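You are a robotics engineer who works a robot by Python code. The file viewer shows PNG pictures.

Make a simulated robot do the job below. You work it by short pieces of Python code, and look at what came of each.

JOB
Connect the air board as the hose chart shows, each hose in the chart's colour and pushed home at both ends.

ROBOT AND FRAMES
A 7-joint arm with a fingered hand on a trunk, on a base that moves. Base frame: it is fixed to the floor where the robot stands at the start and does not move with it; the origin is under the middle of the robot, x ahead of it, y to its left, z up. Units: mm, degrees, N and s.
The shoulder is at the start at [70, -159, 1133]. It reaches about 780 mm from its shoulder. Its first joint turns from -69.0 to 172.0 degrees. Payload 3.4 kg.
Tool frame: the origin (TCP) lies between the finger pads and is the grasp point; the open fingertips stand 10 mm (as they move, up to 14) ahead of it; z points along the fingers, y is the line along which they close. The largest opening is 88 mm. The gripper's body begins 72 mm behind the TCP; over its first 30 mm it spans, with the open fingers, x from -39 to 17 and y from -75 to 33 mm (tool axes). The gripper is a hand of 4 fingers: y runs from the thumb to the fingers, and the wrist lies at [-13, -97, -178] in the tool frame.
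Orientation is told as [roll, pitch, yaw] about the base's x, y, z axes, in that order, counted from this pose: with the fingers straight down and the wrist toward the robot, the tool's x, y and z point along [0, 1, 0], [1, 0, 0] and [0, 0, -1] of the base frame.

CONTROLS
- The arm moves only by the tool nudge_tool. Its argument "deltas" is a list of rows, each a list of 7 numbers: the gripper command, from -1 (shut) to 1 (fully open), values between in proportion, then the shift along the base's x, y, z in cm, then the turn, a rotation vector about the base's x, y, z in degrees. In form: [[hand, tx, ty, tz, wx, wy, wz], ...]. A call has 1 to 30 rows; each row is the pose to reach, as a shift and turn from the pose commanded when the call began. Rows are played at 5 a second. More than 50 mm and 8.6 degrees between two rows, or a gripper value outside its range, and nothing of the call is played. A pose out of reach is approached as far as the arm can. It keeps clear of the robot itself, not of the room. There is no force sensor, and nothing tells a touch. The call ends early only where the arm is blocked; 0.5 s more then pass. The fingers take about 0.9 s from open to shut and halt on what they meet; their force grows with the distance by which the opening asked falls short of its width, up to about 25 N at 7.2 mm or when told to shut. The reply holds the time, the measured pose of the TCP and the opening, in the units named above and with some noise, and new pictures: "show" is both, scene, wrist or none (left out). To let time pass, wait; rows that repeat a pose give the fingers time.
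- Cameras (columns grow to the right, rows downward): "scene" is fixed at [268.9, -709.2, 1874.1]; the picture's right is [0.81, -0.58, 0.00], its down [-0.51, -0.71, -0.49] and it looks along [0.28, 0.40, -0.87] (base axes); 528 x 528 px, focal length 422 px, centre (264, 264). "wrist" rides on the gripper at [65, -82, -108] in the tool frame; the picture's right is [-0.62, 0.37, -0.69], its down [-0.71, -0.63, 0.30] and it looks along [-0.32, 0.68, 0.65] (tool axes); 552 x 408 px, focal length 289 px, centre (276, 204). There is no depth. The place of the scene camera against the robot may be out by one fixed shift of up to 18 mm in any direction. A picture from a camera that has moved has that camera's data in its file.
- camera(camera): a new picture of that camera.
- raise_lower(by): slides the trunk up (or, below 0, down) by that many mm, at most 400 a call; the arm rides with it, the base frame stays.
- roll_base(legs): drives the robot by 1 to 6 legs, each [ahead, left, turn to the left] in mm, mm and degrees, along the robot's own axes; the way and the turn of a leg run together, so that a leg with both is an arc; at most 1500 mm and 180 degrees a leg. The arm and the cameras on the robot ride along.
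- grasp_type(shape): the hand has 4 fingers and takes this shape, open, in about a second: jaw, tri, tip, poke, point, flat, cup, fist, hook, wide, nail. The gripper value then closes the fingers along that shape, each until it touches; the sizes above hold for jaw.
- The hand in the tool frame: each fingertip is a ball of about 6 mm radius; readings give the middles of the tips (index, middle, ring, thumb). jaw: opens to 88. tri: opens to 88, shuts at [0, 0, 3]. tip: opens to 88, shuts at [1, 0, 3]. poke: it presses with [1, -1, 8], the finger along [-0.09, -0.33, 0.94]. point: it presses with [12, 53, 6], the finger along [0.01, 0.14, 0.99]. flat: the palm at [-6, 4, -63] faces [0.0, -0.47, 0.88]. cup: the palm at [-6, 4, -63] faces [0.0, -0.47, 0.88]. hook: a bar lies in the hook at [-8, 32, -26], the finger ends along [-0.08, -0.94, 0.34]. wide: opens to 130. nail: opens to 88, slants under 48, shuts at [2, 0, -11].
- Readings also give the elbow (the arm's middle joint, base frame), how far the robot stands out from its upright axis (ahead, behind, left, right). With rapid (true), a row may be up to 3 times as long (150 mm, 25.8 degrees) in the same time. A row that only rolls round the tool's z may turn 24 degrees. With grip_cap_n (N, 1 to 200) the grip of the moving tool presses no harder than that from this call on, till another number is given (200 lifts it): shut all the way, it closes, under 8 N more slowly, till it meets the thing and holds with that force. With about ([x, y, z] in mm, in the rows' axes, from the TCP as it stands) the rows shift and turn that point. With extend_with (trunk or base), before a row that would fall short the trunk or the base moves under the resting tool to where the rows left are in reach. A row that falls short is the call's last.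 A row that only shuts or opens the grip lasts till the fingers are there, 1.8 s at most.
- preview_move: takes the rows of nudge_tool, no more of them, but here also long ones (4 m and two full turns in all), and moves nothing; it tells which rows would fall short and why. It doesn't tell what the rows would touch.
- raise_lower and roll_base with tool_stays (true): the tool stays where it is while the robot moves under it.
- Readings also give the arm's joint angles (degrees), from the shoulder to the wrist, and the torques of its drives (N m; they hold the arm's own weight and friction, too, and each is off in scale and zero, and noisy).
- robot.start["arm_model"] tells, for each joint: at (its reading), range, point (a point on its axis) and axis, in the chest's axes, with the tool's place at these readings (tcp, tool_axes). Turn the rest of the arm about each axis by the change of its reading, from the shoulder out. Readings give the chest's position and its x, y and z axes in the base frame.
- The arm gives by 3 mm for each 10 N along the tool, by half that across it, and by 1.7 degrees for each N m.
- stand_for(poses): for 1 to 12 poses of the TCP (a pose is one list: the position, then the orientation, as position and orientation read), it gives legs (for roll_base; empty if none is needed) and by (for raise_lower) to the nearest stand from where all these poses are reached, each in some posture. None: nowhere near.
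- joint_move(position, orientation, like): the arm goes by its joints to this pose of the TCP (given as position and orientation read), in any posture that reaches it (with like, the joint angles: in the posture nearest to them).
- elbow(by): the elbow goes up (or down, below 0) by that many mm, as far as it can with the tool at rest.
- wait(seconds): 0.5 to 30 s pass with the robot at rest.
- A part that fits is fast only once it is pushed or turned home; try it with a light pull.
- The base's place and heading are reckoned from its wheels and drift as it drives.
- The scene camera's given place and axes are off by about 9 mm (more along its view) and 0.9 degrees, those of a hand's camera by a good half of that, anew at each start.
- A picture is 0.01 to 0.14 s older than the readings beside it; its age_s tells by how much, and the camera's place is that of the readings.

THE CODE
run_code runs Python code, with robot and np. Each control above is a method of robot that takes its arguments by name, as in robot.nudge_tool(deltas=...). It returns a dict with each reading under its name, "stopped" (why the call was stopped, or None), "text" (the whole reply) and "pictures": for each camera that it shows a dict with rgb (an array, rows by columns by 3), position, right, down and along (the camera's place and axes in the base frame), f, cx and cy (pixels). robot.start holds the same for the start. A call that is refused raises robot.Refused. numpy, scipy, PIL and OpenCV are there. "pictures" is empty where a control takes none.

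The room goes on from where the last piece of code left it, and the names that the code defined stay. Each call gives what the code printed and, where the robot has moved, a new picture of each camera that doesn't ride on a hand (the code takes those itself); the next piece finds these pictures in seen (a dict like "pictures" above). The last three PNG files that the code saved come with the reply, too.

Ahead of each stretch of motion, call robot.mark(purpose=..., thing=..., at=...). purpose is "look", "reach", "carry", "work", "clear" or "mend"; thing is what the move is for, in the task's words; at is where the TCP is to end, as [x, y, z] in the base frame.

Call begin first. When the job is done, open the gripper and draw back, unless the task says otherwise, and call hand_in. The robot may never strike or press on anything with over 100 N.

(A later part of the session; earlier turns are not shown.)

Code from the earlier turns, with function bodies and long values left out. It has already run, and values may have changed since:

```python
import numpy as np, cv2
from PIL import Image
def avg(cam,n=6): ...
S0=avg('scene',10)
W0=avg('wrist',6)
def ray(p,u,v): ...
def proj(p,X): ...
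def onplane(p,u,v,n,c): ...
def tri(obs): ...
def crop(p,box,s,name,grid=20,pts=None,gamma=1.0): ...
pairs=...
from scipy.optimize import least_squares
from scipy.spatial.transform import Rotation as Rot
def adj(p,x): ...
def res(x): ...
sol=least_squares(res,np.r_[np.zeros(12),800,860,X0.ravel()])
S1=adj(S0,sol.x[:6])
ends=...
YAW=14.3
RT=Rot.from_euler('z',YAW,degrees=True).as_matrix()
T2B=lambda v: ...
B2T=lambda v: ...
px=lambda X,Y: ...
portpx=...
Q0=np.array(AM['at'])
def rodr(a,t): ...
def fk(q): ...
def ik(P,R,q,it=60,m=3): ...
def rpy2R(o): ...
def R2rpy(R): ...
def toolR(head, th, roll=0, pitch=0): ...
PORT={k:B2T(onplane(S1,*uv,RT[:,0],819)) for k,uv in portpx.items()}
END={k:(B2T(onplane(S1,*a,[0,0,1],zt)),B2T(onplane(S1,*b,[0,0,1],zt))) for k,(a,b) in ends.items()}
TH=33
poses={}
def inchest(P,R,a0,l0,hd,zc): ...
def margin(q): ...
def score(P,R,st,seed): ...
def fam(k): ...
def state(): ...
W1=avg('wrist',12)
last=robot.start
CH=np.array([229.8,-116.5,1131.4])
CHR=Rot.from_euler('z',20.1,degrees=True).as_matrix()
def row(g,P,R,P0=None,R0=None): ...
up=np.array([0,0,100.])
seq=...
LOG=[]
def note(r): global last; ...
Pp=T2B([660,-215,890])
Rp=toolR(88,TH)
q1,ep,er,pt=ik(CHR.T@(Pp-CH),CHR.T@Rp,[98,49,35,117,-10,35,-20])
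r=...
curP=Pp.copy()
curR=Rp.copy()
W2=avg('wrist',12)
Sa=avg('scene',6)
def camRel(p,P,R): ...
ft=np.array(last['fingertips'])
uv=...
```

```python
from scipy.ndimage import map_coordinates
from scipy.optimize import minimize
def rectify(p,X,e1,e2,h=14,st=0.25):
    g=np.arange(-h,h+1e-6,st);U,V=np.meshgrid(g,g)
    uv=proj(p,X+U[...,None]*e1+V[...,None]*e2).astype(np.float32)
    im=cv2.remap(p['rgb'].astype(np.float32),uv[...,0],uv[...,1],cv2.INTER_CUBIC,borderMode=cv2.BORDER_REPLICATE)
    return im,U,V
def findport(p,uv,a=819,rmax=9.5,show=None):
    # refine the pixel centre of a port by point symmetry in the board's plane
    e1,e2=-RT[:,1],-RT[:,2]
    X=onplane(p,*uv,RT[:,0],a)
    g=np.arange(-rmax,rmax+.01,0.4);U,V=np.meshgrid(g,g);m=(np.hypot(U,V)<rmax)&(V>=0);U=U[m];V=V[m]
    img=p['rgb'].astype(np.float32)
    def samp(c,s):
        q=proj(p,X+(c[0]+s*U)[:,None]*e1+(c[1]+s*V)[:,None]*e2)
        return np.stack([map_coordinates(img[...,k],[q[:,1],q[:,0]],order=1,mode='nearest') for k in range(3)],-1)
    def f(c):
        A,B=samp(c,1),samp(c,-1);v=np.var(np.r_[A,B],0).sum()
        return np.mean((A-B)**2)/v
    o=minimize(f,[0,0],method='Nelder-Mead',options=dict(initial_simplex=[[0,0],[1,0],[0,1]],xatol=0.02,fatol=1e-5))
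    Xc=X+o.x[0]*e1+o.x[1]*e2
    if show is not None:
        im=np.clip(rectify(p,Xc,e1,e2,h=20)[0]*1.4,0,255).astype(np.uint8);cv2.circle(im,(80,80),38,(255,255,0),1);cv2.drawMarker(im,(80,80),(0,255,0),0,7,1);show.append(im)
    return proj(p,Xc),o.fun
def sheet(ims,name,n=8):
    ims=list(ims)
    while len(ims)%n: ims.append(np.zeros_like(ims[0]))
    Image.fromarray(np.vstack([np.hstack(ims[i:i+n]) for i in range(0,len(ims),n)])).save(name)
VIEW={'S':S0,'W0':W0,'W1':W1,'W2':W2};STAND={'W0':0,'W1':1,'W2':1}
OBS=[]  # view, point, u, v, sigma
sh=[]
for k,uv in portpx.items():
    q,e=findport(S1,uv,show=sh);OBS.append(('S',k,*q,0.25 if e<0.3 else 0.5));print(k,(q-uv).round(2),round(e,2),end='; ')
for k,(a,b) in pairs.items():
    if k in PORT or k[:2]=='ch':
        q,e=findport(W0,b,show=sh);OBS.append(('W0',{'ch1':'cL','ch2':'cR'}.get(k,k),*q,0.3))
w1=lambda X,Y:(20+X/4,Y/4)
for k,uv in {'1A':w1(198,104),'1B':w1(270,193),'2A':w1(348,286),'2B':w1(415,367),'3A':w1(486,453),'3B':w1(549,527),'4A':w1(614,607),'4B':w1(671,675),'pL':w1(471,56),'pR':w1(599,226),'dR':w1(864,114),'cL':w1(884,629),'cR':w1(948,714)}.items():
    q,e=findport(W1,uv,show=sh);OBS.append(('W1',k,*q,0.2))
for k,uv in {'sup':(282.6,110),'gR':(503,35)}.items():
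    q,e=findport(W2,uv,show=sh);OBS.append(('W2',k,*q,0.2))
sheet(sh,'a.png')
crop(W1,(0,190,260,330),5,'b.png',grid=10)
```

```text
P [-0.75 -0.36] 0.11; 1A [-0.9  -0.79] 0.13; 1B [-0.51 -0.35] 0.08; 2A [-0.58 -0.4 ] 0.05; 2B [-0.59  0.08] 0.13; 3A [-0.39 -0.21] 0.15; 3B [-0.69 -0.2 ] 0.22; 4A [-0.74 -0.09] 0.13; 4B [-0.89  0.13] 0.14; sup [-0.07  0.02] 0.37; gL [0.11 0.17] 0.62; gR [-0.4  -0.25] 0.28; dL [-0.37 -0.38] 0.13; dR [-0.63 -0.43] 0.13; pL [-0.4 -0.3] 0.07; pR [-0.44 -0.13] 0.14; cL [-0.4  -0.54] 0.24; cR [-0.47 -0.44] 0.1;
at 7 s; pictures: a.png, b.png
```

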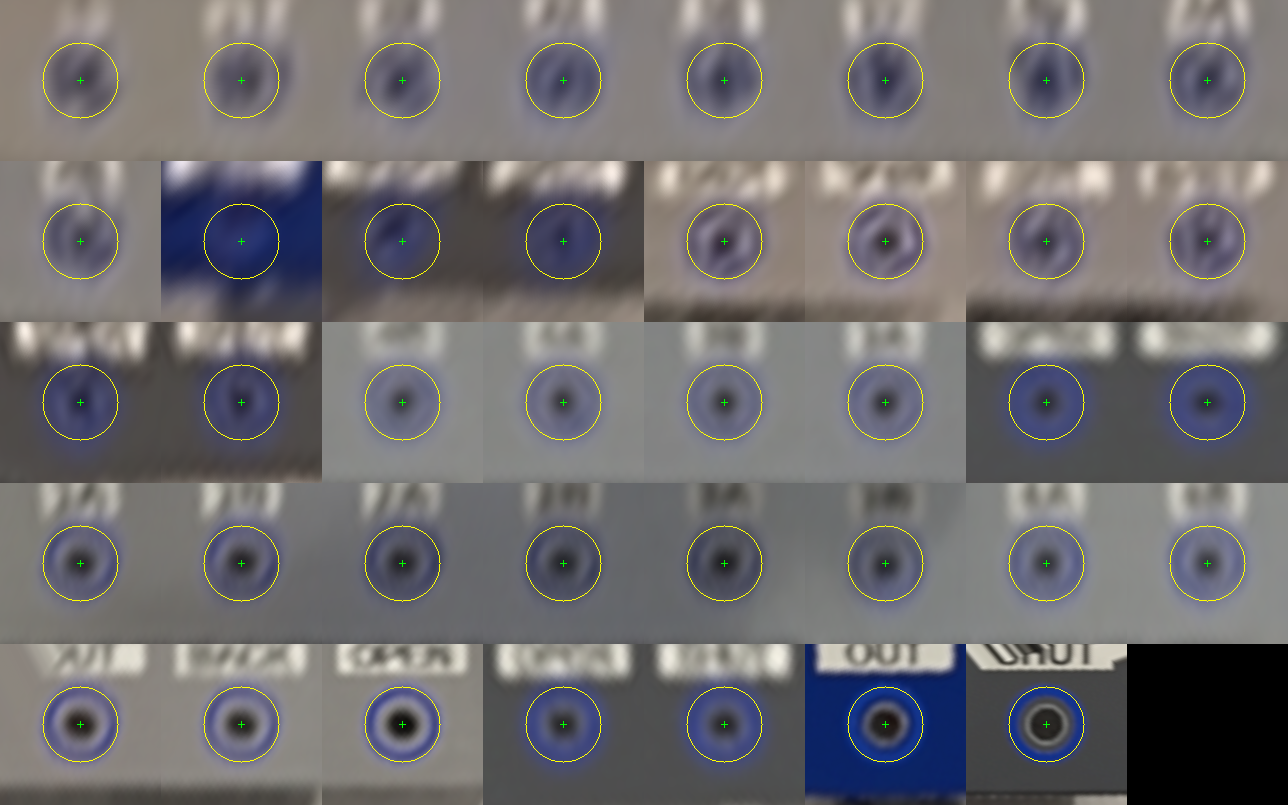

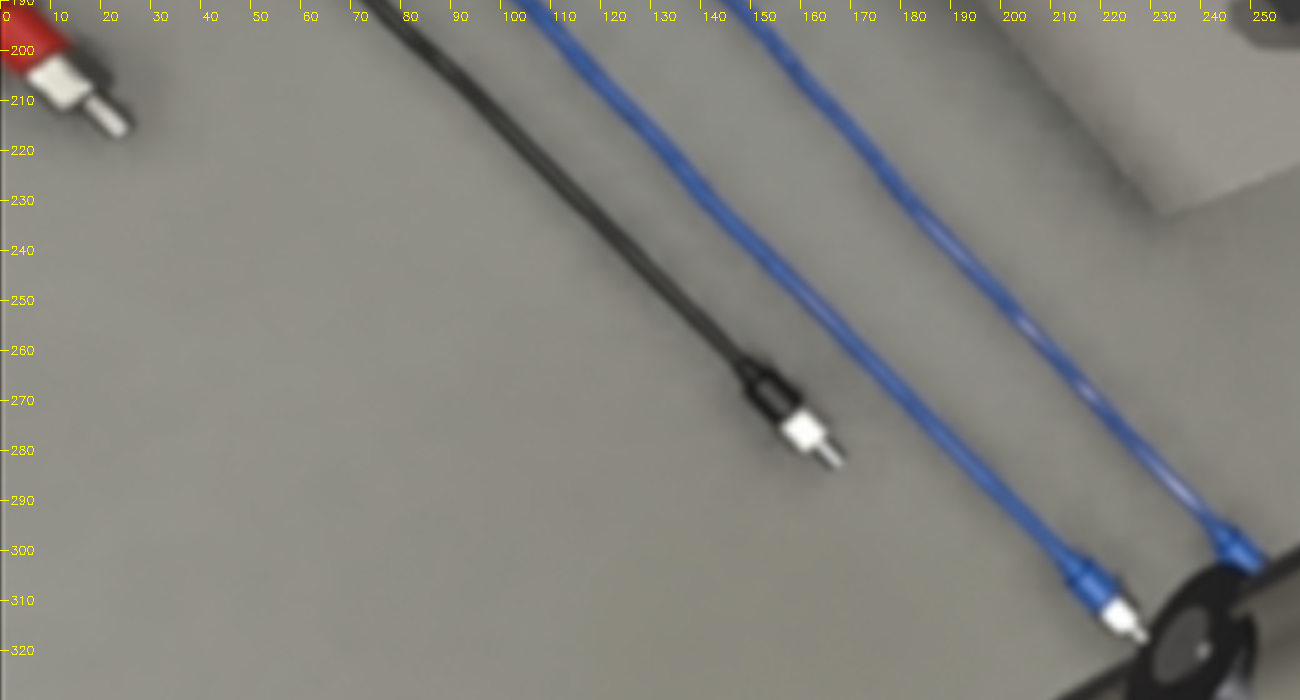

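```python
OBS=[(v,k,u+0.5,w+0.5,s) for v,k,u,w,s in OBS]
_findport=findport
def findport(p,uv,**kw):
    q=dict(p);q['cx']=p['cx']-0.5;q['cy']=p['cy']-0.5
    c,e=_findport(q,np.array(uv)-0.5,**kw);return c+0.5,e
for k,(a,b) in ends.items():
    OBS+= [('S',k+'L',*a,0.5),('S',k+'R',*b,0.5)]
    OBS.append(('W0',k+'R',*pairs[k][1],0.6))
OBS+=[('W1','r3R',25.5,217,0.6),('W1','kR',168.6,283.4,0.6),('W1','b3R',229.2,318.6,0.6),('W1','b4L',22,50.5,0.8),('W2','kL',147.4,268.7,0.5)]
# fingertips seen by the wrist camera (tool frame point, pixel)
FT=[([7.3,49.2,2.6],(289.6,186.6),0.6),([-7.3,49.9,3.5],(302.4,202.6),0.6),([0.1,-50.2,1.0],(216.5,346.5),2.0)]
CP=np.array([65.1,-82.6,-107.7]);CR=np.array([[-0.6192,0.3695,-0.6929],[-0.7151,-0.6299,0.3031],[-0.3244,0.6832,0.6542]]).T
u_,_,v_=np.linalg.svd(CR);CR=u_@v_
def Rc(p): 
    u_,_,v_=np.linalg.svd(np.array([p['right'],p['down'],p['along']]).T);return u_@v_
def mk(p,pos,R):
    q=dict(p);q['position']=pos;q['right'],q['down'],q['along']=R.T;return q
rv=lambda x:Rot.from_rotvec(np.radians(x)).as_matrix()
def wcam(p,he,dv=np.zeros(6),so=np.zeros(3),piv=np.array([230,-116,0.])):
    R=Rc(p);pos=p['position']+R@he[:3]+dv[:3];R=rv(dv[3:])@R@rv(he[3:])
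    Z=rv([0,0,so[2]]);return mk(p,Z@(pos-piv)+piv+[so[0],so[1],0],Z@R)
def toolcam(he): return mk(dict(f=288.6,cx=276.,cy=204.),CP+CR@he[:3],CR@rv(he[3:]))
MAN=['P','1A','1B','2A','2B','3A','3B','4A','4B']
PTS={k:T2B(v) for k,v in PORT.items()}
for k in END: PTS[k+'L']=T2B(END[k][0]);PTS[k+'R']=T2B(END[k][1])
CURST=1;EXTRA=[]
def BA(verbose=True):
    global HE,SC,ZT,DV,SO,BY,BAs
    names=sorted({o[1] for o in OBS});wv=sorted({o[0] for o in OBS}-{'S'});sts=sorted({STAND[v] for v in wv}-{CURST})
    ni={k:i for i,k in enumerate(names)}
    by={v:[o for o in OBS if o[0]==v] for v in wv+['S']}
    by={v:(np.array([ni[o[1]] for o in os]),np.array([o[2:4] for o in os]),np.array([o[4] for o in os])) for v,os in by.items()}
    n0=14;n1=n0+6*len(wv);n2=n1+3*len(sts)
    def cams(x):
        c={'S':adj(S0,x[:6])}
        for i,v in enumerate(wv):
            so=np.zeros(3) if STAND[v]==CURST else x[n1+3*sts.index(STAND[v]):][:3]
            c[v]=wcam(VIEW[v],x[6:12],x[n0+6*i:n0+6*i+6],so)
        return c
    def res(x):
        X=x[n2:].reshape(-1,3);c=cams(x);dv=x[n0:n1].reshape(-1,6);so=x[n1:n2].reshape(-1,3)
        r=[x[:3]/12,x[3:6]/0.6,x[6:9]/3,x[9:12]/0.35,(dv[:,:3]/0.6).ravel(),(dv[:,3:]/0.08).ravel(),(so/[8,8,0.7]).ravel()]
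        for v,(ii,uv,s) in by.items(): r.append(((proj(c[v],X[ii])-uv)/s[:,None]).ravel())
        tc=toolcam(x[6:12])
        for P,uv,s in FT: r.append((proj(tc,P)-uv)/s)
        n=np.array([np.cos(np.radians(x[13])),np.sin(np.radians(x[13])),0])
        for k in names:
            if k[:-1] in END: r.append([(X[ni[k],2]-x[12])/0.5])
        for grp in [MAN,['gL','gR'],['dL','dR'],['pL','pR'],['cL','cR']]:
            Y=X[[ni[k] for k in grp]];r.append((Y[:,2]-Y[:,2].mean())/0.1);r.append((Y@n-(Y@n).mean())/0.1)
        A=np.array([X[ni[k]]@n for k in ['P','sup','gL','dL','pL','cL']]);r.append((A-A.mean())/8)
        return np.concatenate(r)
    x0=np.r_[sol.x[:6],np.zeros(6),776,YAW,np.zeros(n2-n0),np.array([PTS[k] for k in names]).ravel()]
    s=least_squares(res,x0,loss='soft_l1',f_scale=2);x=s.x;BAs=s
    sd_=np.sqrt(np.diag(np.linalg.pinv(s.jac.T@s.jac)))
    HE=x[6:12];SC=adj(S0,x[:6]);ZT=x[12];BY=x[13];DV={v:x[n0+6*i:n0+6*i+6] for i,v in enumerate(wv)};SO=x[n1:n2]
    for k in names: PTS[k]=x[n2+3*ni[k]:][:3]
    if verbose:
        print('cost',round(s.cost,1),'n',len(s.fun)-len(x),'scene',x[:6].round(2),'HE',HE.round(2),'+-',sd_[6:12].round(2),'ZT',ZT.round(1),sd_[12].round(1),'yaw',BY.round(2),'SO',SO.round(1))
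        for v in wv: print(' ',v,DV[v].round(2))
        print({k:B2T(PTS[k]).round(1).tolist() for k in names if k in PORT})
        print({k:sd_[n2+3*ni[k]:][:3].round(1).tolist() for k in ['P','4B','sup','dR']})
BA();print(B2T(PTS['kL']),B2T(PTS['kR']))
```

```text
cost 15.2 n 96 scene [  9.74   8.33 -10.14   0.46  -0.66   0.92] HE [-0.01  2.32  0.43 -0.15 -0.09 -0.08] +- [0.62 0.74 1.29 0.22 0.18 0.16] ZT 784.7 4.5 yaw 14.91 SO [-2.6  3.   0.5]
  W0 [-0.01  0.02  0.15  0.01 -0.02  0.01]
  W1 [-0.06 -0.11 -0.15 -0.02  0.02 -0.02]
  W2 [ 0.05  0.07  0.03 -0.   -0.    0.  ]
{'1A': [801.6, -321.4, 848.3], '1B': [802.0, -357.8, 848.2], '2A': [802.4, -397.9, 848.2], '2B': [802.8, -434.3, 848.3], '3A': [803.2, -474.5, 848.2], '3B': [803.7, -510.7, 848.3], '4A': [804.1, -551.1, 848.2], '4B': [804.4, -587.5, 848.2], 'P': [801.2, -281.4, 848.3], 'cL': [804.6, -621.5, 965.5], 'cR': [805.0, -662.0, 965.5], 'dL': [802.1, -308.0, 1078.9], 'dR': [804.1, -499.7, 1078.9], 'gL': [797.9, -248.0, 986.1], 'gR': [798.3, -286.5, 986.1], 'pL': [802.6, -399.4, 973.2], 'pR': [803.2, -459.9, 973.2], 'sup': [796.8, -174.4, 886.8]}
{'P': [3.0, 2.5, 4.3], '4B': [3.7, 1.1, 4.3], 'sup': [3.6, 1.8, 2.5], 'dR': [3.6, 1.8, 2.6]}
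[ 665.2304459  -130.4909371   784.71505714] [ 672.5369439  -716.46671892  784.72402509]
at 7 s; pictures: none, as the robot has not moved
```

```python
from scipy.spatial.transform import Slerp
curG=1.0
def gap2g(w): return float(np.clip(w/44-1,-1,1))
def plan(wps,v=40,w=7.5,ease=True,minrows=1,smooth=True):
    # wps: list of (P,R,g); returns poses for rows along a rounded path
    Ps=[curP]+[np.array(x[0],float) for x in wps];Rs=[curR]+[x[1] for x in wps];Gs=[curG]+[x[2] for x in wps]
    d=[max(np.linalg.norm(Ps[i+1]-Ps[i])/v,np.degrees(Rot.from_matrix(Rs[i+1]@Rs[i].T).magnitude())/w,1e-3) for i in range(len(wps))]
    T=np.r_[0,np.cumsum(d)];L=T[-1]
    sl=Slerp(T,Rot.from_matrix(Rs));Ps=np.array(Ps)
    if ease and L>1.5:
        n=int(np.ceil(L+1));sp=np.ones(n);sp[0]=0.55;sp[-1]=0.45
    else: n=max(int(np.ceil(L)),minrows);sp=np.ones(n)
    s=np.cumsum(sp)/sp.sum()*L;s[-1]=L;s=np.minimum(s,L)
    return [(np.array([np.interp(t,T,Ps[:,k]) for k in range(3)]),sl(t).as_matrix(),float(np.interp(t,T,Gs))) for t in s]
def play(ps,quiet=False,**kw):
    global curP,curR,curG
    r=None
    for i in range(0,len(ps),30):
        ch=ps[i:i+30]
        r=note(robot.nudge_tool(deltas=[row(g,P,R) for P,R,g in ch],**kw))
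        curP,curR,curG=ch[-1]
        err=np.array(r['position'])-curP;ea=np.degrees(Rot.from_matrix(rpy2R(r['orientation'])@curR.T).magnitude())
        if r['stopped'] or np.linalg.norm(err)>12 or ea>6:
            print('!!',r['text']);raise RuntimeError('move fell short')
    if not quiet: print('t',r['clock'],'tcp',B2T(r['position']).round(1),'err',B2T(err).round(1),round(ea,1),'gap',r['finger_gap'],'q',np.round(r['joint angles']).astype(int).tolist())
    return r
def check(ps):
    st=max(1,int(np.ceil(len(ps)/29)));q=ps[::-1][::st][::-1]
    t=robot.preview_move(deltas=[row(g,P,R) for P,R,g in q])['text'];return t.split('\nfingertips')[0]
def move(wps,v=40,w=7.5,pre=True,ease=True,minrows=1,quiet=False,**kw):
    ps=plan(wps,v,w,ease,minrows)
    if pre:
        t=check(ps)
        if 'would fall short' in t: raise RuntimeError('preview: '+t)
    return play(ps,quiet=quiet,**kw)
NV=3
def look(n=8):
    global NV
    p=avg('wrist',n);k='W%d'%NV;NV+=1;VIEW[k]=p;STAND[k]=CURST;p['cmd']=(curP.copy(),curR.copy());p['read']=dict(LOG[-1]);p['name']=k
    return k,wcam(p,HE)
ps=plan([(T2B([665,-170,835]),toolR(90.5,TH),gap2g(34))],v=30)
print(check(ps),len(ps))
r=play(ps);print(r['fingertips'])
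k,w=look();print(k,camRel(VIEW[k],curP,curR)[0],camRel(VIEW[k],np.array(r['position']),rpy2R(r['orientation']))[0])
ft=np.array(last['fingertips'])
crop(w,(0,0,552,408),2.5,'a.png',grid=20,pts=proj(w,[PTS[k] for k in ['sup','kL','P']]))
crop(w,(150,190,330,320),7,'b.png',grid=10,pts=np.r_[proj(toolcam(HE),ft),proj(w,[PTS['kL']])],gamma=0.65)
```

```text
every row is in reach 4
t 8.1 tcp [ 664.2 -171.5  836.8] err [-0.8 -1.5  1.8] 0.3 gap 39.5 q [108, 46, 37, 121, 6, 32, -31]
[[7.1, 23.3, 3.2], [-7.1, 23.9, 2.7], [-20.6, -6.2, -46.9], [0.0, -26.1, 2.2]]
W3 [  63.87934091  -82.65626533 -108.63480953] [  63.92101712  -82.28730439 -106.12885144]
at 8 s; pictures: scene, a.png, b.png
```

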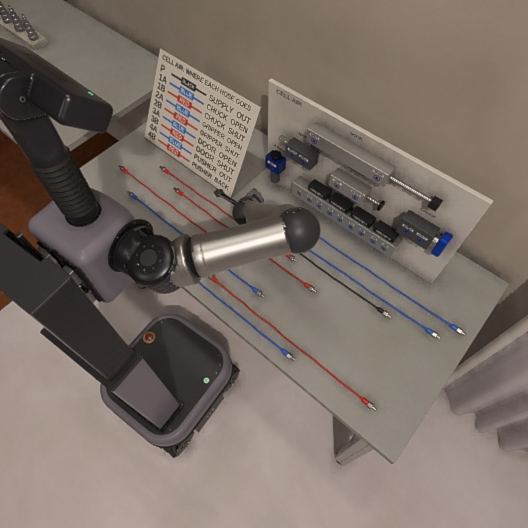

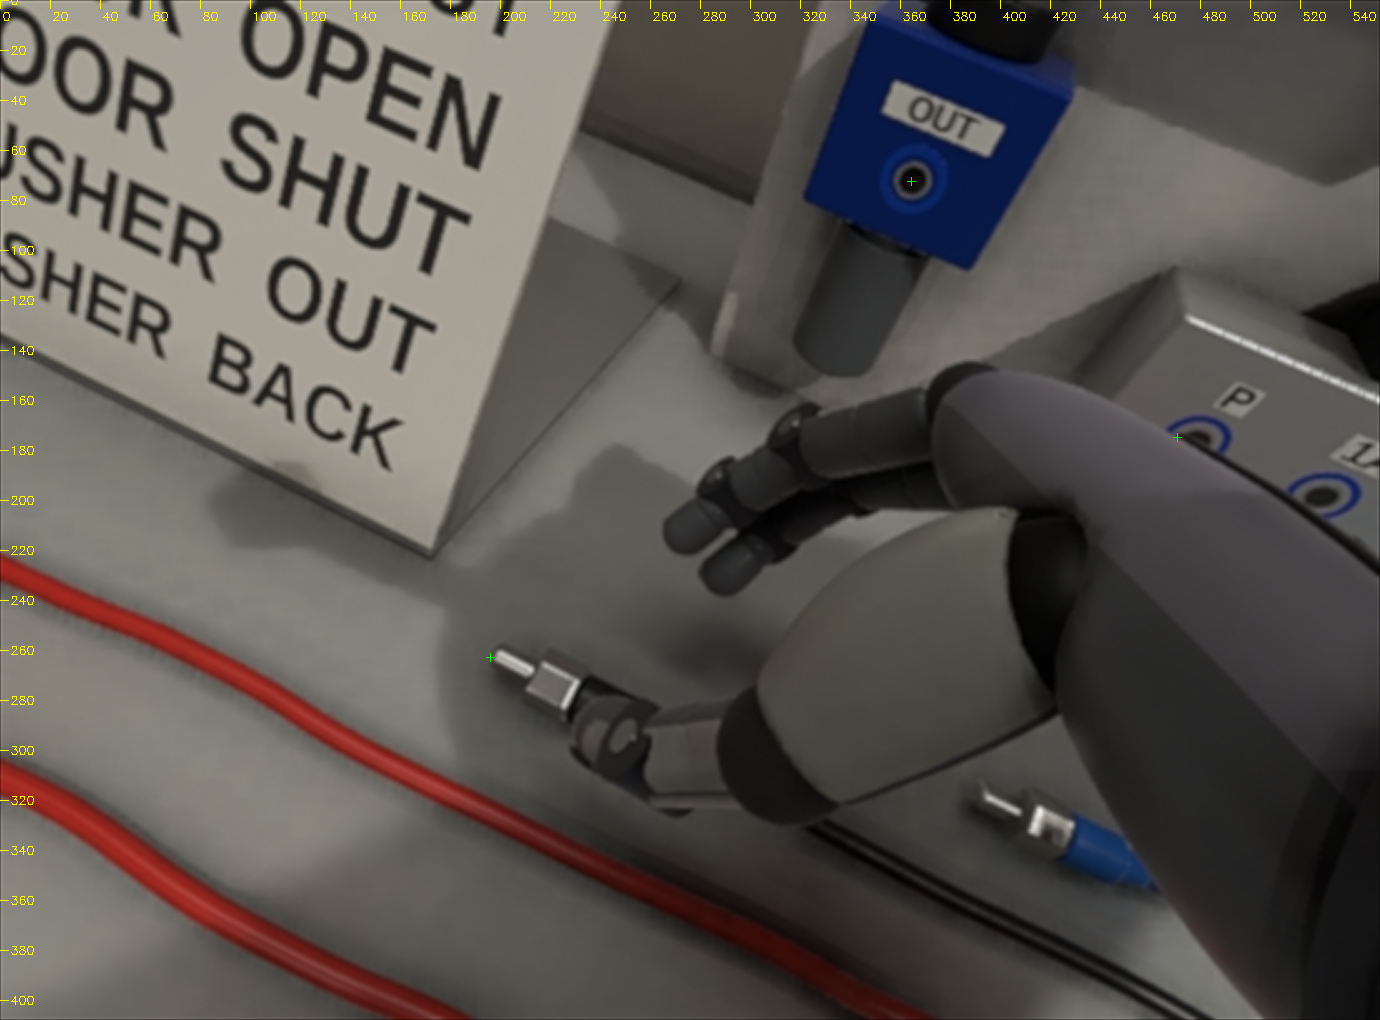

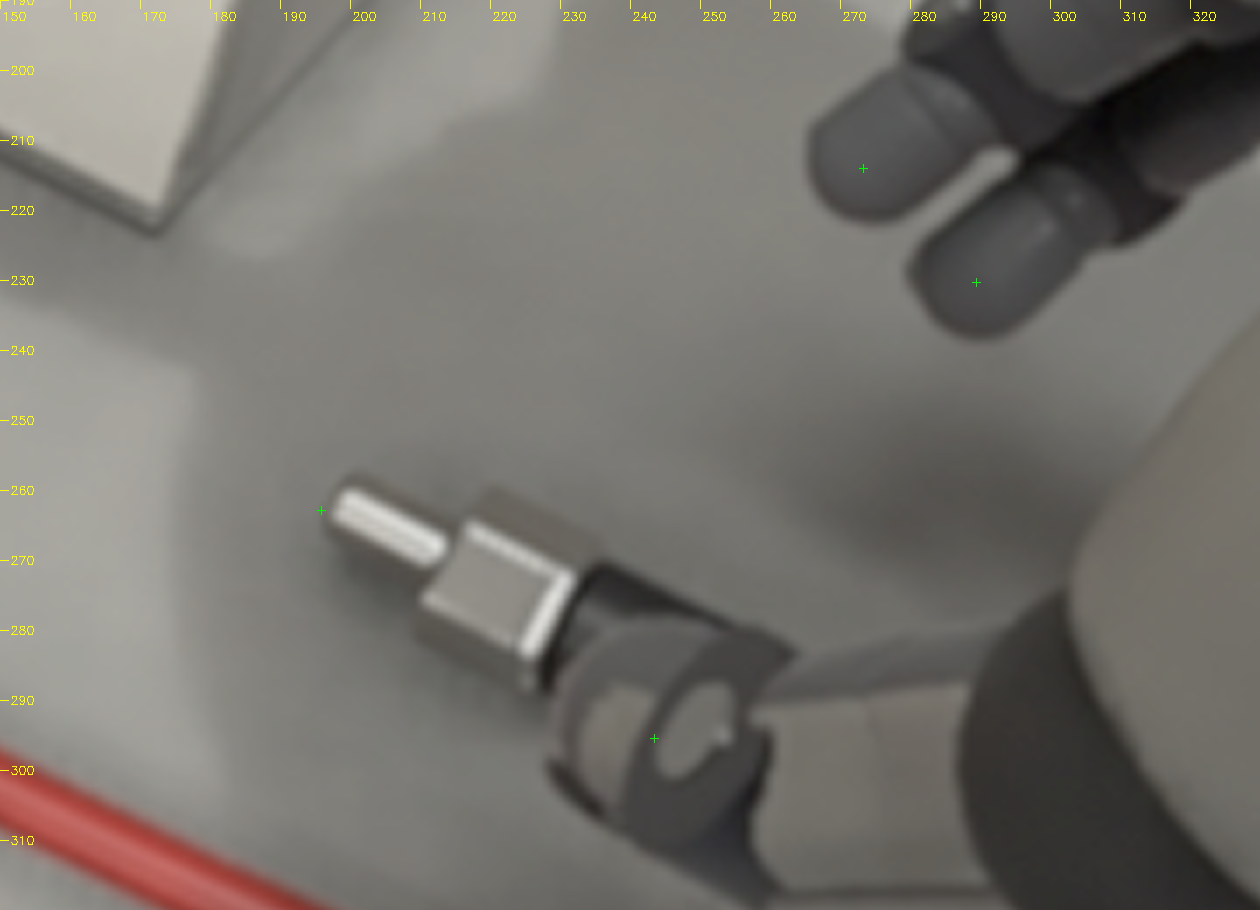

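```python
sh=[]
q,e=findport(w,(365,71.5),a=797,show=sh);OBS.append(('W3','sup',*q,0.2))
q,e=findport(w,(528.8,198.4),a=801,rmax=6,show=sh);OBS.append(('W3','1A',*q,0.3));print(q,e)
OBS+=[('W3','kL',197.8,261.3,0.5),('W3','b3L',389,316.4,0.8),('W2','hexk',165.8,278.0,0.3),('W3','hexk',221.2,273.9,0.3),('W2','chart',129,237.5,0.6),('W3','chart',171.8,223.6,0.5),('S','chart',231,197.8,0.5)]
PTS['hexk']=PTS['kL'].copy();PTS['chart']=T2B([690,-94,778])
FT+=[([7.1,23.3,3.2],(274.8,212.6),0.6),([-7.1,23.9,2.7],(289.8,228.6),0.6)]
BA()
for k in ['kL','hexk','chart']: print(k,B2T(PTS[k]).round(1))
crop(W2,(110,215,150,250),20,'a.png',grid=5,pts=[(129,237.5)])
crop(w,(370,290,450,350),10,'b.png',grid=10,pts=[(389,316.4)],gamma=0.6)
sheet(sh,'c.png',2)
```

```text
[528.87367222 198.69890845] 0.16205669939517975
cost 23.7 n 112 scene [ 11.6    9.89 -12.17   0.41  -0.62   1.02] HE [-0.25  3.27 -0.27  0.03 -0.11 -0.17] +- [0.52 0.62 1.44 0.19 0.16 0.13] ZT 787.9 2.0 yaw 15.09 SO [-0.4  2.5  0.4]
  W0 [-0.    0.01  0.14  0.01 -0.03  0.01]
  W1 [-0.16 -0.11 -0.09 -0.03  0.03 -0.01]
  W2 [ 0.49  0.1  -0.13  0.03 -0.01 -0.03]
  W3 [-0.33 -0.03  0.1  -0.02 -0.    0.04]
{'1A': [797.2, -323.0, 852.1], '1B': [797.7, -359.0, 852.1], '2A': [798.3, -398.9, 852.1], '2B': [798.8, -435.0, 852.1], '3A': [799.3, -474.8, 852.1], '3B': [799.9, -510.7, 852.1], '4A': [800.4, -550.8, 852.1], '4B': [800.9, -586.9, 852.1], 'P': [796.7, -283.0, 852.1], 'cL': [801.3, -620.6, 968.1], 'cR': [801.9, -660.9, 968.0], 'dL': [799.3, -308.4, 1079.7], 'dR': [801.9, -499.3, 1079.7], 'gL': [795.9, -248.3, 986.5], 'gR': [796.5, -286.1, 986.5], 'pL': [799.9, -399.4, 974.6], 'pR': [800.8, -459.7, 974.6], 'sup': [795.6, -174.5, 887.6]}
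{'P': [1.6, 1.1, 1.5], '4B': [2.0, 1.0, 1.5], 'sup': [2.2, 1.0, 1.6], 'dR': [2.7, 1.5, 1.9]}
kL [ 664.  -131.8  787.9]
hexk [ 662.  -149.7  791.8]
chart [684.  -97.8 780.8]
at 8 s; pictures: a.png, b.png, c.png
```

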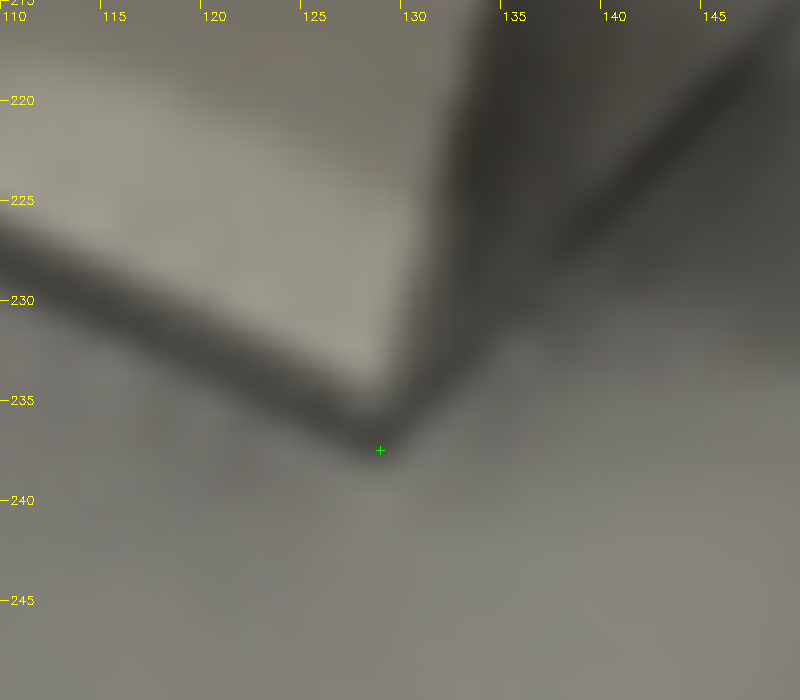

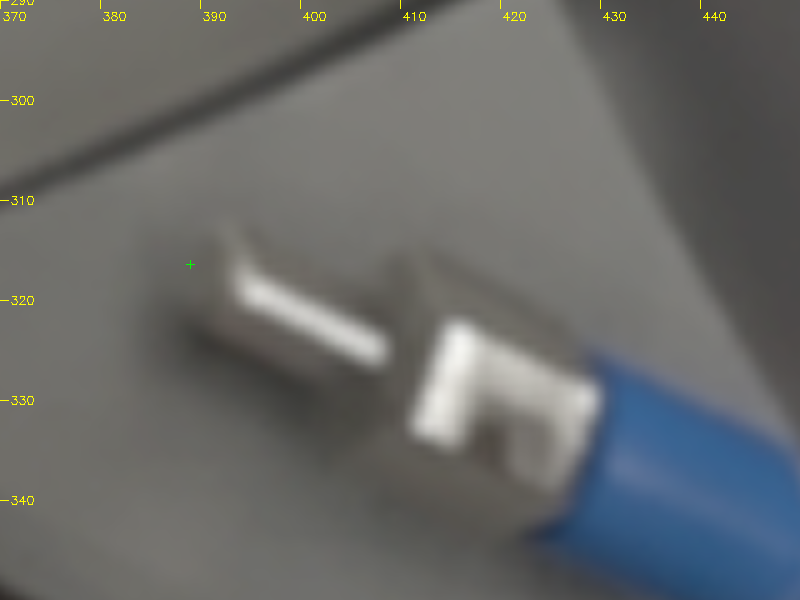

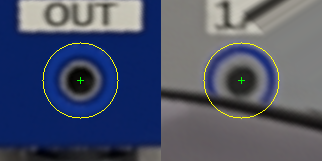

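```python
YAW=15.1;RT=Rot.from_euler('z',YAW,degrees=True).as_matrix()
TH=31;GOFF=np.array([0,-0.5,2.8])
w2=wcam(W2,HE,DV['W2'])
A=onplane(w2,147.4,268.7,[0,0,1],ZT);B=onplane(w2,201.3,294.3,[0,0,1],ZT);C=onplane(w2,191.5,289.6,[0,0,1],ZT);D=onplane(w2,174,281.7,[0,0,1],ZT)
d=B2T(A-B);hd=np.degrees(np.arctan2(d[1],d[0]));print(B2T(A),B2T(B),hd,[np.linalg.norm(A-x).round(1) for x in (B,C,D)])
def graspPose(tip,hd,back=34,dz=2.3,th=None):
    R=toolR(hd,TH if th is None else th);u=RT@np.array([np.cos(np.radians(hd)),np.sin(np.radians(hd)),0])
    G=np.array(tip)-back*u;G[2]=ZT+dz
    return G-R@GOFF,R
P,R=graspPose(PTS['kL'],hd,back=33.5)
r=move([(P+[0,0,15],R,gap2g(26)),(P,R,gap2g(26))],v=20);print(r['fingertips'],r['joint torques'])
k,w=look()
ft=np.array(last['fingertips'])
crop(w,(180,190,330,310),8,'b.png',grid=10,pts=np.r_[proj(toolcam(HE),ft),proj(w,[PTS['kL'],PTS['hexk']])],gamma=0.65)
print(camRel(VIEW[k],curP,curR)[0])
```

```text
[ 661.87150438 -141.02042063  787.85515519] [ 661.73745421 -188.96916305  787.85515519] 89.83981876958846 [np.float64(47.9), np.float64(39.3), np.float64(24.0)]
t 9.3 tcp [ 660.7 -175.7  792.9] err [-1.7  0.3  0.3] 0.4 gap 23.7 q [99, 43, 39, 116, 0, 34, -28]
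[[7.4, 19.4, 3.8], [-6.8, 19.5, 2.5], [-21.5, -5.6, -45.5], [0.3, -19.8, 2.8]] [9.4, -0.49, 3.86, 0.27, -0.29, 0.08, -0.02]
[  64.58966944  -82.98799931 -107.88866687]
at 9 s; pictures: scene, b.png
```

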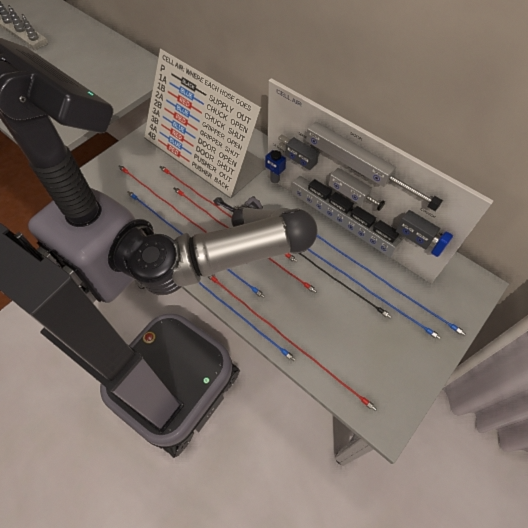

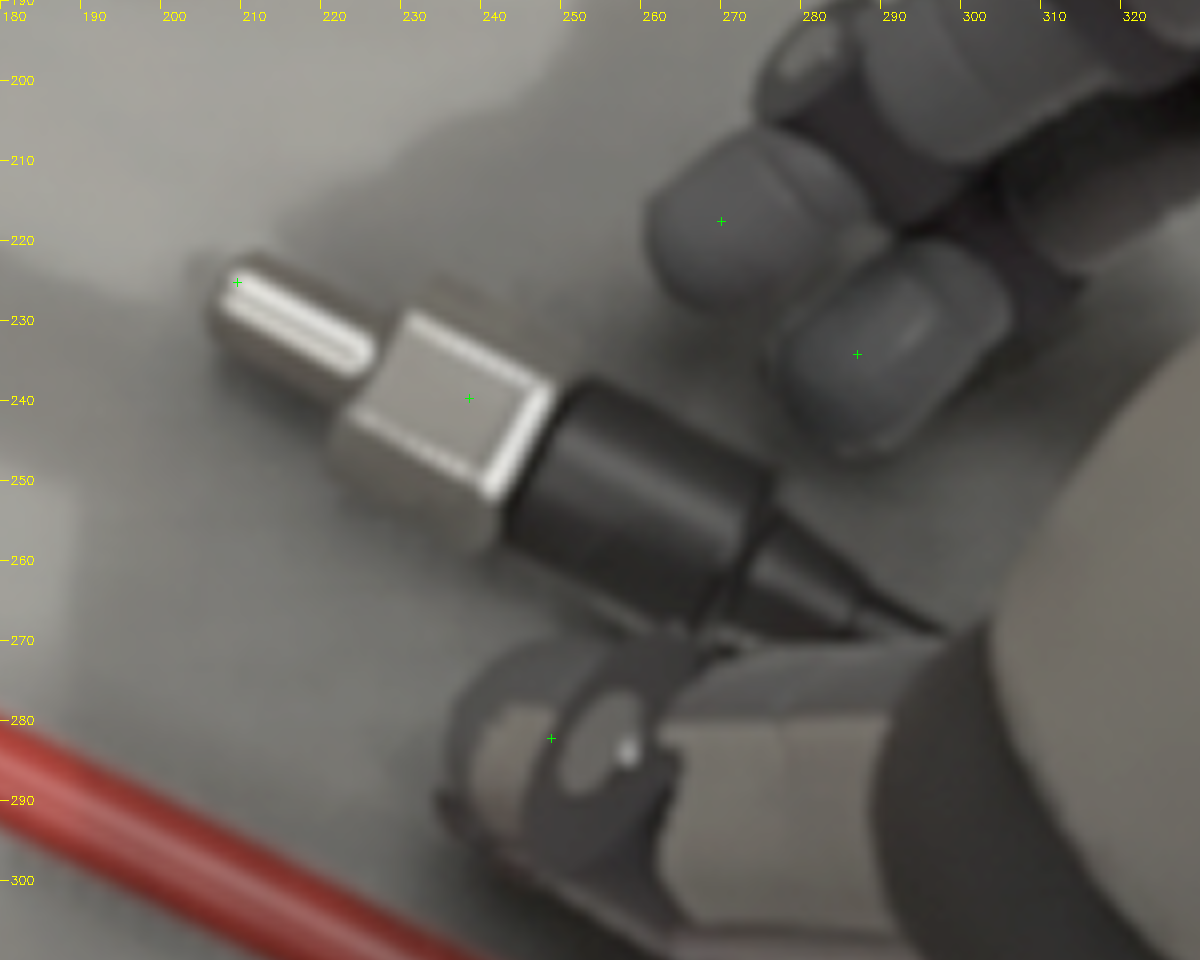

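```python
OBS+=[(k,'kL',208.2,226.3,0.5),(k,'hexk',236.1,240.3,0.3)]
FT+=[([7.4,19.4,3.8],(271,217.5),0.7),([-6.8,19.5,2.5],(287.6,236),1.0)]
BA()
for kk in ['kL','hexk','chart']: print(kk,B2T(PTS[kk]).round(1))
w=wcam(VIEW[k],HE,DV[k])
pp=[onplane(w,*uv,[0,0,1],ZT) for uv in [(208.2,226.3),(247.5,246),(272.5,259),(287,266.5)]]
print([B2T(x).round(1) for x in pp])
```

```text
cost 27.3 n 120 scene [ 11.5    9.94 -11.34   0.4   -0.59   1.  ] HE [-0.31  3.14 -0.18  0.   -0.12 -0.15] +- [0.49 0.59 1.39 0.18 0.15 0.12] ZT 787.0 1.9 yaw 15.07 SO [-0.9  2.5  0.4]
  W0 [-0.01  0.01  0.15  0.01 -0.03  0.01]
  W1 [-0.16 -0.16 -0.12 -0.04  0.04 -0.01]
  W2 [ 0.38  0.19 -0.16  0.03 -0.01 -0.02]
  W3 [-0.58  0.23 -0.05 -0.01  0.02  0.04]
  W4 [ 0.3  -0.3   0.2  -0.01 -0.02 -0.01]
{'1A': [792.9, -333.9, 851.5], '1B': [792.9, -370.0, 851.5], '2A': [792.9, -409.9, 851.5], '2B': [792.9, -446.0, 851.5], '3A': [792.9, -485.8, 851.5], '3B': [792.9, -521.7, 851.5], '4A': [792.8, -561.9, 851.5], '4B': [792.8, -598.0, 851.5], 'P': [793.0, -293.9, 851.5], 'cL': [792.9, -631.8, 967.5], 'cR': [792.9, -672.1, 967.5], 'dL': [795.4, -319.3, 1079.2], 'dR': [795.3, -510.4, 1079.2], 'gL': [792.6, -259.2, 986.3], 'gR': [792.6, -297.0, 986.3], 'pL': [794.7, -410.4, 974.0], 'pR': [794.7, -470.7, 974.0], 'sup': [793.9, -185.1, 887.0]}
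{'P': [1.6, 1.1, 1.4], '4B': [2.0, 0.9, 1.4], 'sup': [2.2, 0.9, 1.5], 'dR': [2.7, 1.5, 1.8]}
kL [ 662.2 -140.5  787. ]
hexk [ 660.7 -158.   789.6]
chart [ 683.4 -106.1  778.9]
[array([ 662.1, -140.7,  787. ]), array([ 662.6, -164.3,  787. ]), array([ 662.6, -179.2,  787. ]), array([ 662.7, -187.8,  787. ])]
at 9 s; pictures: none, as the robot has not moved
```

```python
P,R=graspPose(T2B([662.4,-140.6,ZT]),90.3,back=31,dz=1.6)
r=play([(P,R,gap2g(26)),(P,R,-1)]);print(r['fingertips'],r['joint torques'])
k,w=look()
ft=np.array(last['fingertips'])
crop(w,(180,190,330,310),8,'b.png',grid=10,pts=np.r_[proj(toolcam(HE),ft),proj(w,[PTS['kL'],PTS['hexk']])],gamma=0.65)
print(camRel(VIEW[k],curP,curR)[0])
```

```text
t 11.0 tcp [ 663.8 -173.2  796.9] err [ 0.7 -0.2  5.9] 0.7 gap 4.4 q [99, 43, 39, 116, 0, 34, -28]
[[8.1, 5.7, 3.3], [-10.8, 11.2, 3.3], [-21.3, -5.8, -51.1], [0.8, -3.9, 1.3]] [6.12, -0.32, 0.15, 0.23, 0.3, -0.11, -0.27]
[  66.46554437  -83.87352561 -111.41293664]
at 11 s; pictures: scene, b.png
```

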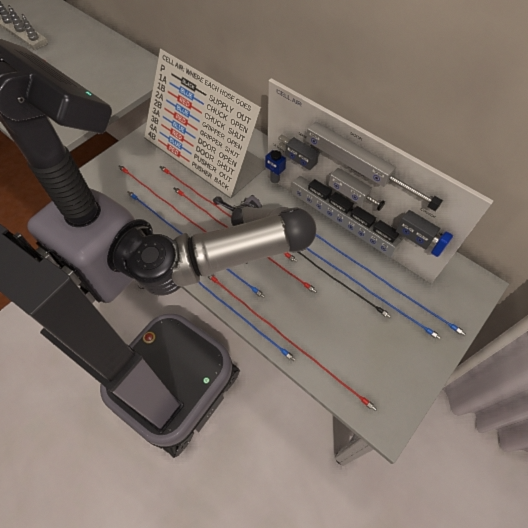

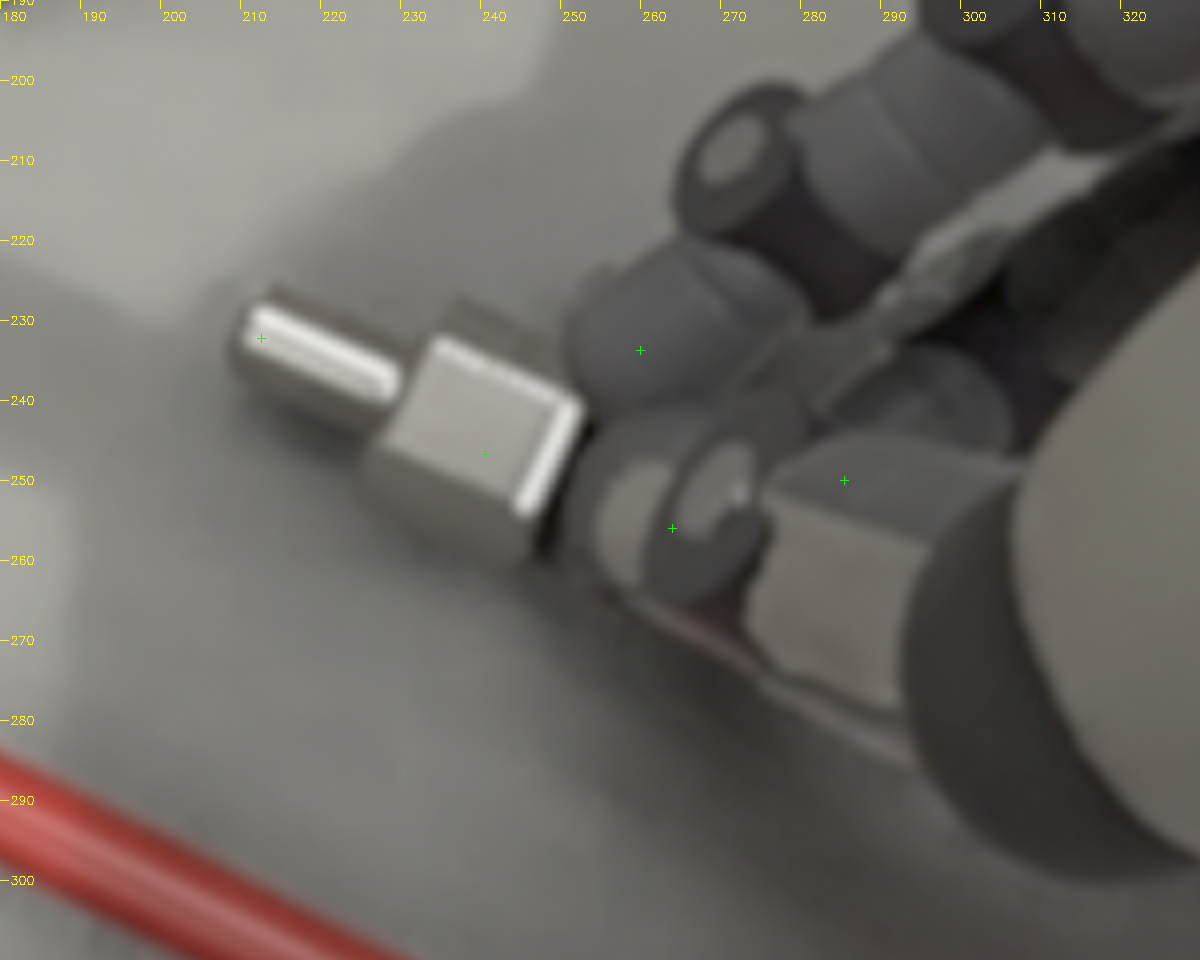

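```python
TH=26
P,R=graspPose(T2B([662.4,-140.6,ZT]),90.3,back=31,dz=-1.5)
robot.mark(purpose='mend',thing='left plug of the black hose: grasp again, lower',at=[float(x) for x in P])
r=play([(curP,curR,gap2g(26)),(P+[0,0,2],R,gap2g(26)),(P,R,gap2g(26))]);print(r['fingertips'],r['joint torques'])
k,w=look()
ft=np.array(last['fingertips'])
crop(w,(180,190,330,310),8,'b.png',grid=10,pts=np.r_[proj(toolcam(HE),ft),proj(w,[PTS['kL'],PTS['hexk']])],gamma=0.65)
print(camRel(VIEW[k],curP,curR)[0])
Sa=avg('scene',10);crop(Sa,(205,185,275,235),14,'a.png',gamma=0.7,grid=10,pts=proj(SC,[w['position']]))
```

```text
t 12.7 tcp [ 664.3 -173.1  793. ] err [ 1.3 -0.3  5. ] 0.6 gap 26.5 q [102, 38, 36, 116, 6, 37, -31]
[[7.3, 18.6, 3.7], [-7.5, 18.0, 3.4], [-21.4, -5.3, -45.7], [0.9, -19.7, 1.9]] [6.96, -0.75, 0.06, -0.28, 0.59, 0.09, -0.19]
[  66.64624809  -84.34348494 -111.03707852]
at 13 s; pictures: scene, b.png, a.png
```

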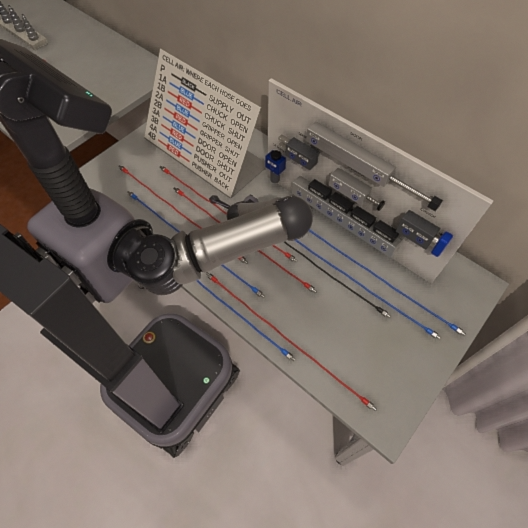

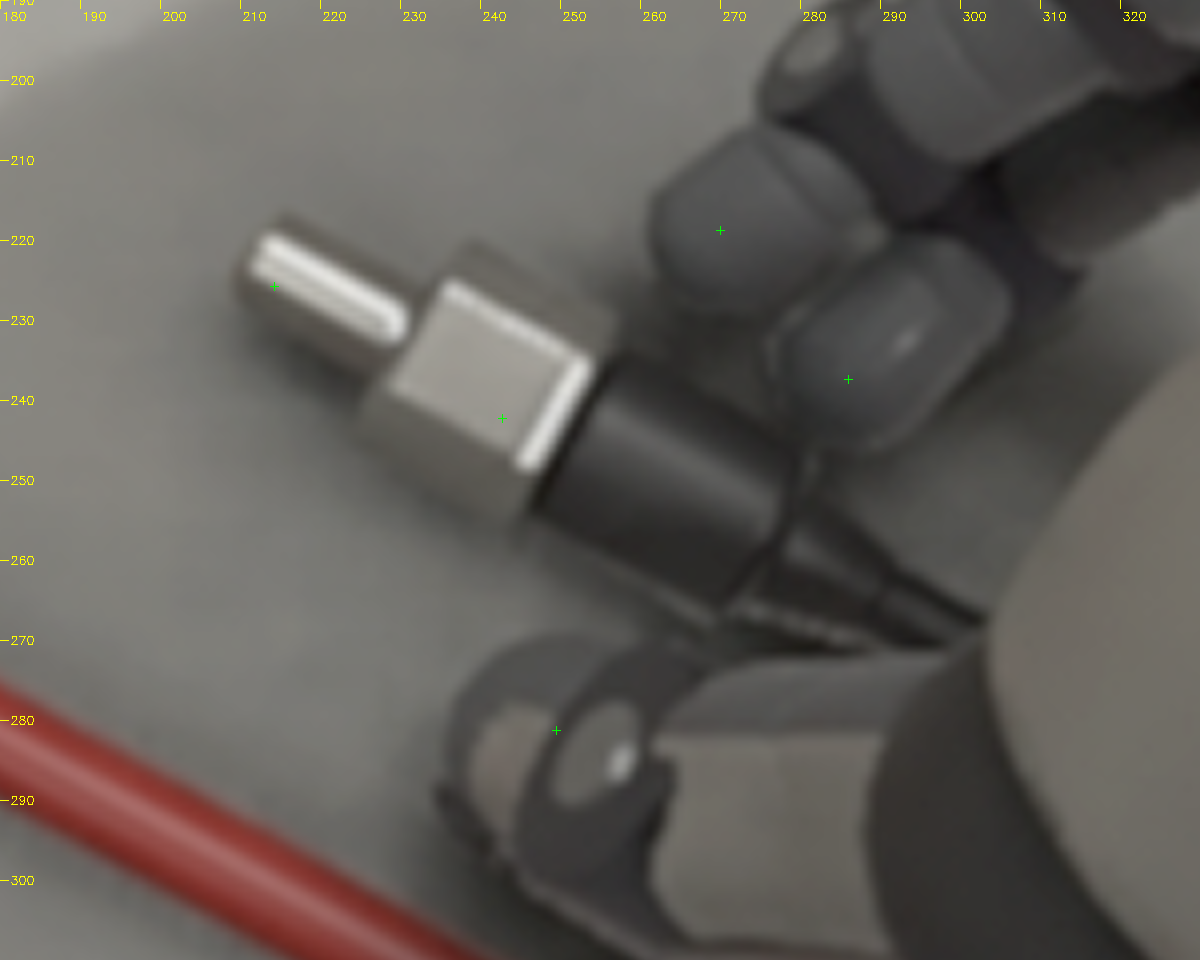

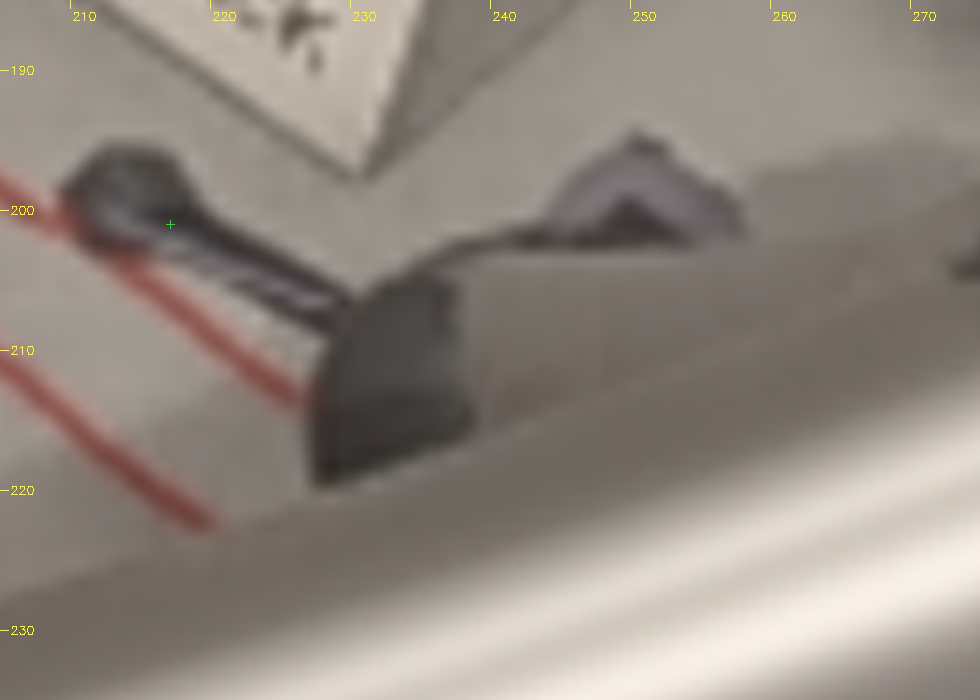

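```python
ZT=786.6
pp=[onplane(w,*uv,[0,0,1],ZT) for uv in [(211.7,220.7),(252,243.7),(275.5,257),(290,265.5)]]
print([B2T(x).round(1) for x in pp])
TH=27;RO=-8
def hdg(tip,rear):
    d=B2T(tip-rear);return np.degrees(np.arctan2(d[1],d[0]))
def graspPose(tip,hd,back=31,z=789.7,th=None,ro=None):
    R=toolR(hd,TH if th is None else th,RO if ro is None else ro);u=RT@np.array([np.cos(np.radians(hd)),np.sin(np.radians(hd)),0])
    P=np.array(tip)-back*u-R@GOFF;P[2]=z
    return P,R
hd=hdg(pp[0],pp[3]);print(hd)
P,R=graspPose(pp[0],hd)
r=play([((curP+P)/2+[0,0,2],Slerp([0,1],Rot.from_matrix([curR,R]))(0.5).as_matrix(),gap2g(24)),(P,R,gap2g(22)),(P,R,-1)],grip_cap_n=14);print(r['fingertips'],r['joint torques'])
k,w=look()
ft=np.array(last['fingertips'])
crop(w,(180,190,330,310),6,'b.png',grid=10,pts=np.r_[proj(toolcam(HE),ft)],gamma=0.65)
print(camRel(VIEW[k],curP,curR)[0])
for uv in [(231,197.5),(145,138)]: print(B2T(onplane(SC,*uv,[0,0,1],780)).round())
print(B2T(onplane(SC,261,108,RT[:,1],-106)).round())
```

```text
[array([ 664.4, -137.7,  786.6]), array([ 664.9, -162.5,  786.6]), array([ 665.3, -176.9,  786.6]), array([ 665.4, -185.9,  786.6])]
91.22728755318789
t 14.4 tcp [ 665.  -168.1  791.8] err [-0.2  1.9  2.1] 0.4 gap 12.4 q [97, 40, 39, 117, -5, 44, -29]
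[[6.2, 11.1, 2.9], [-6.5, 13.0, 2.8], [-20.6, -6.3, -50.9], [0.4, -7.7, 1.1]] [8.59, -0.09, 2.47, 1.04, -0.04, -0.25, -0.08]
[  66.23139134  -82.77075268 -108.96499619]
[ 686. -104.  780.]
[684. 311. 780.]
[ 834. -106. 1043.]
at 14 s; pictures: scene, b.png
```

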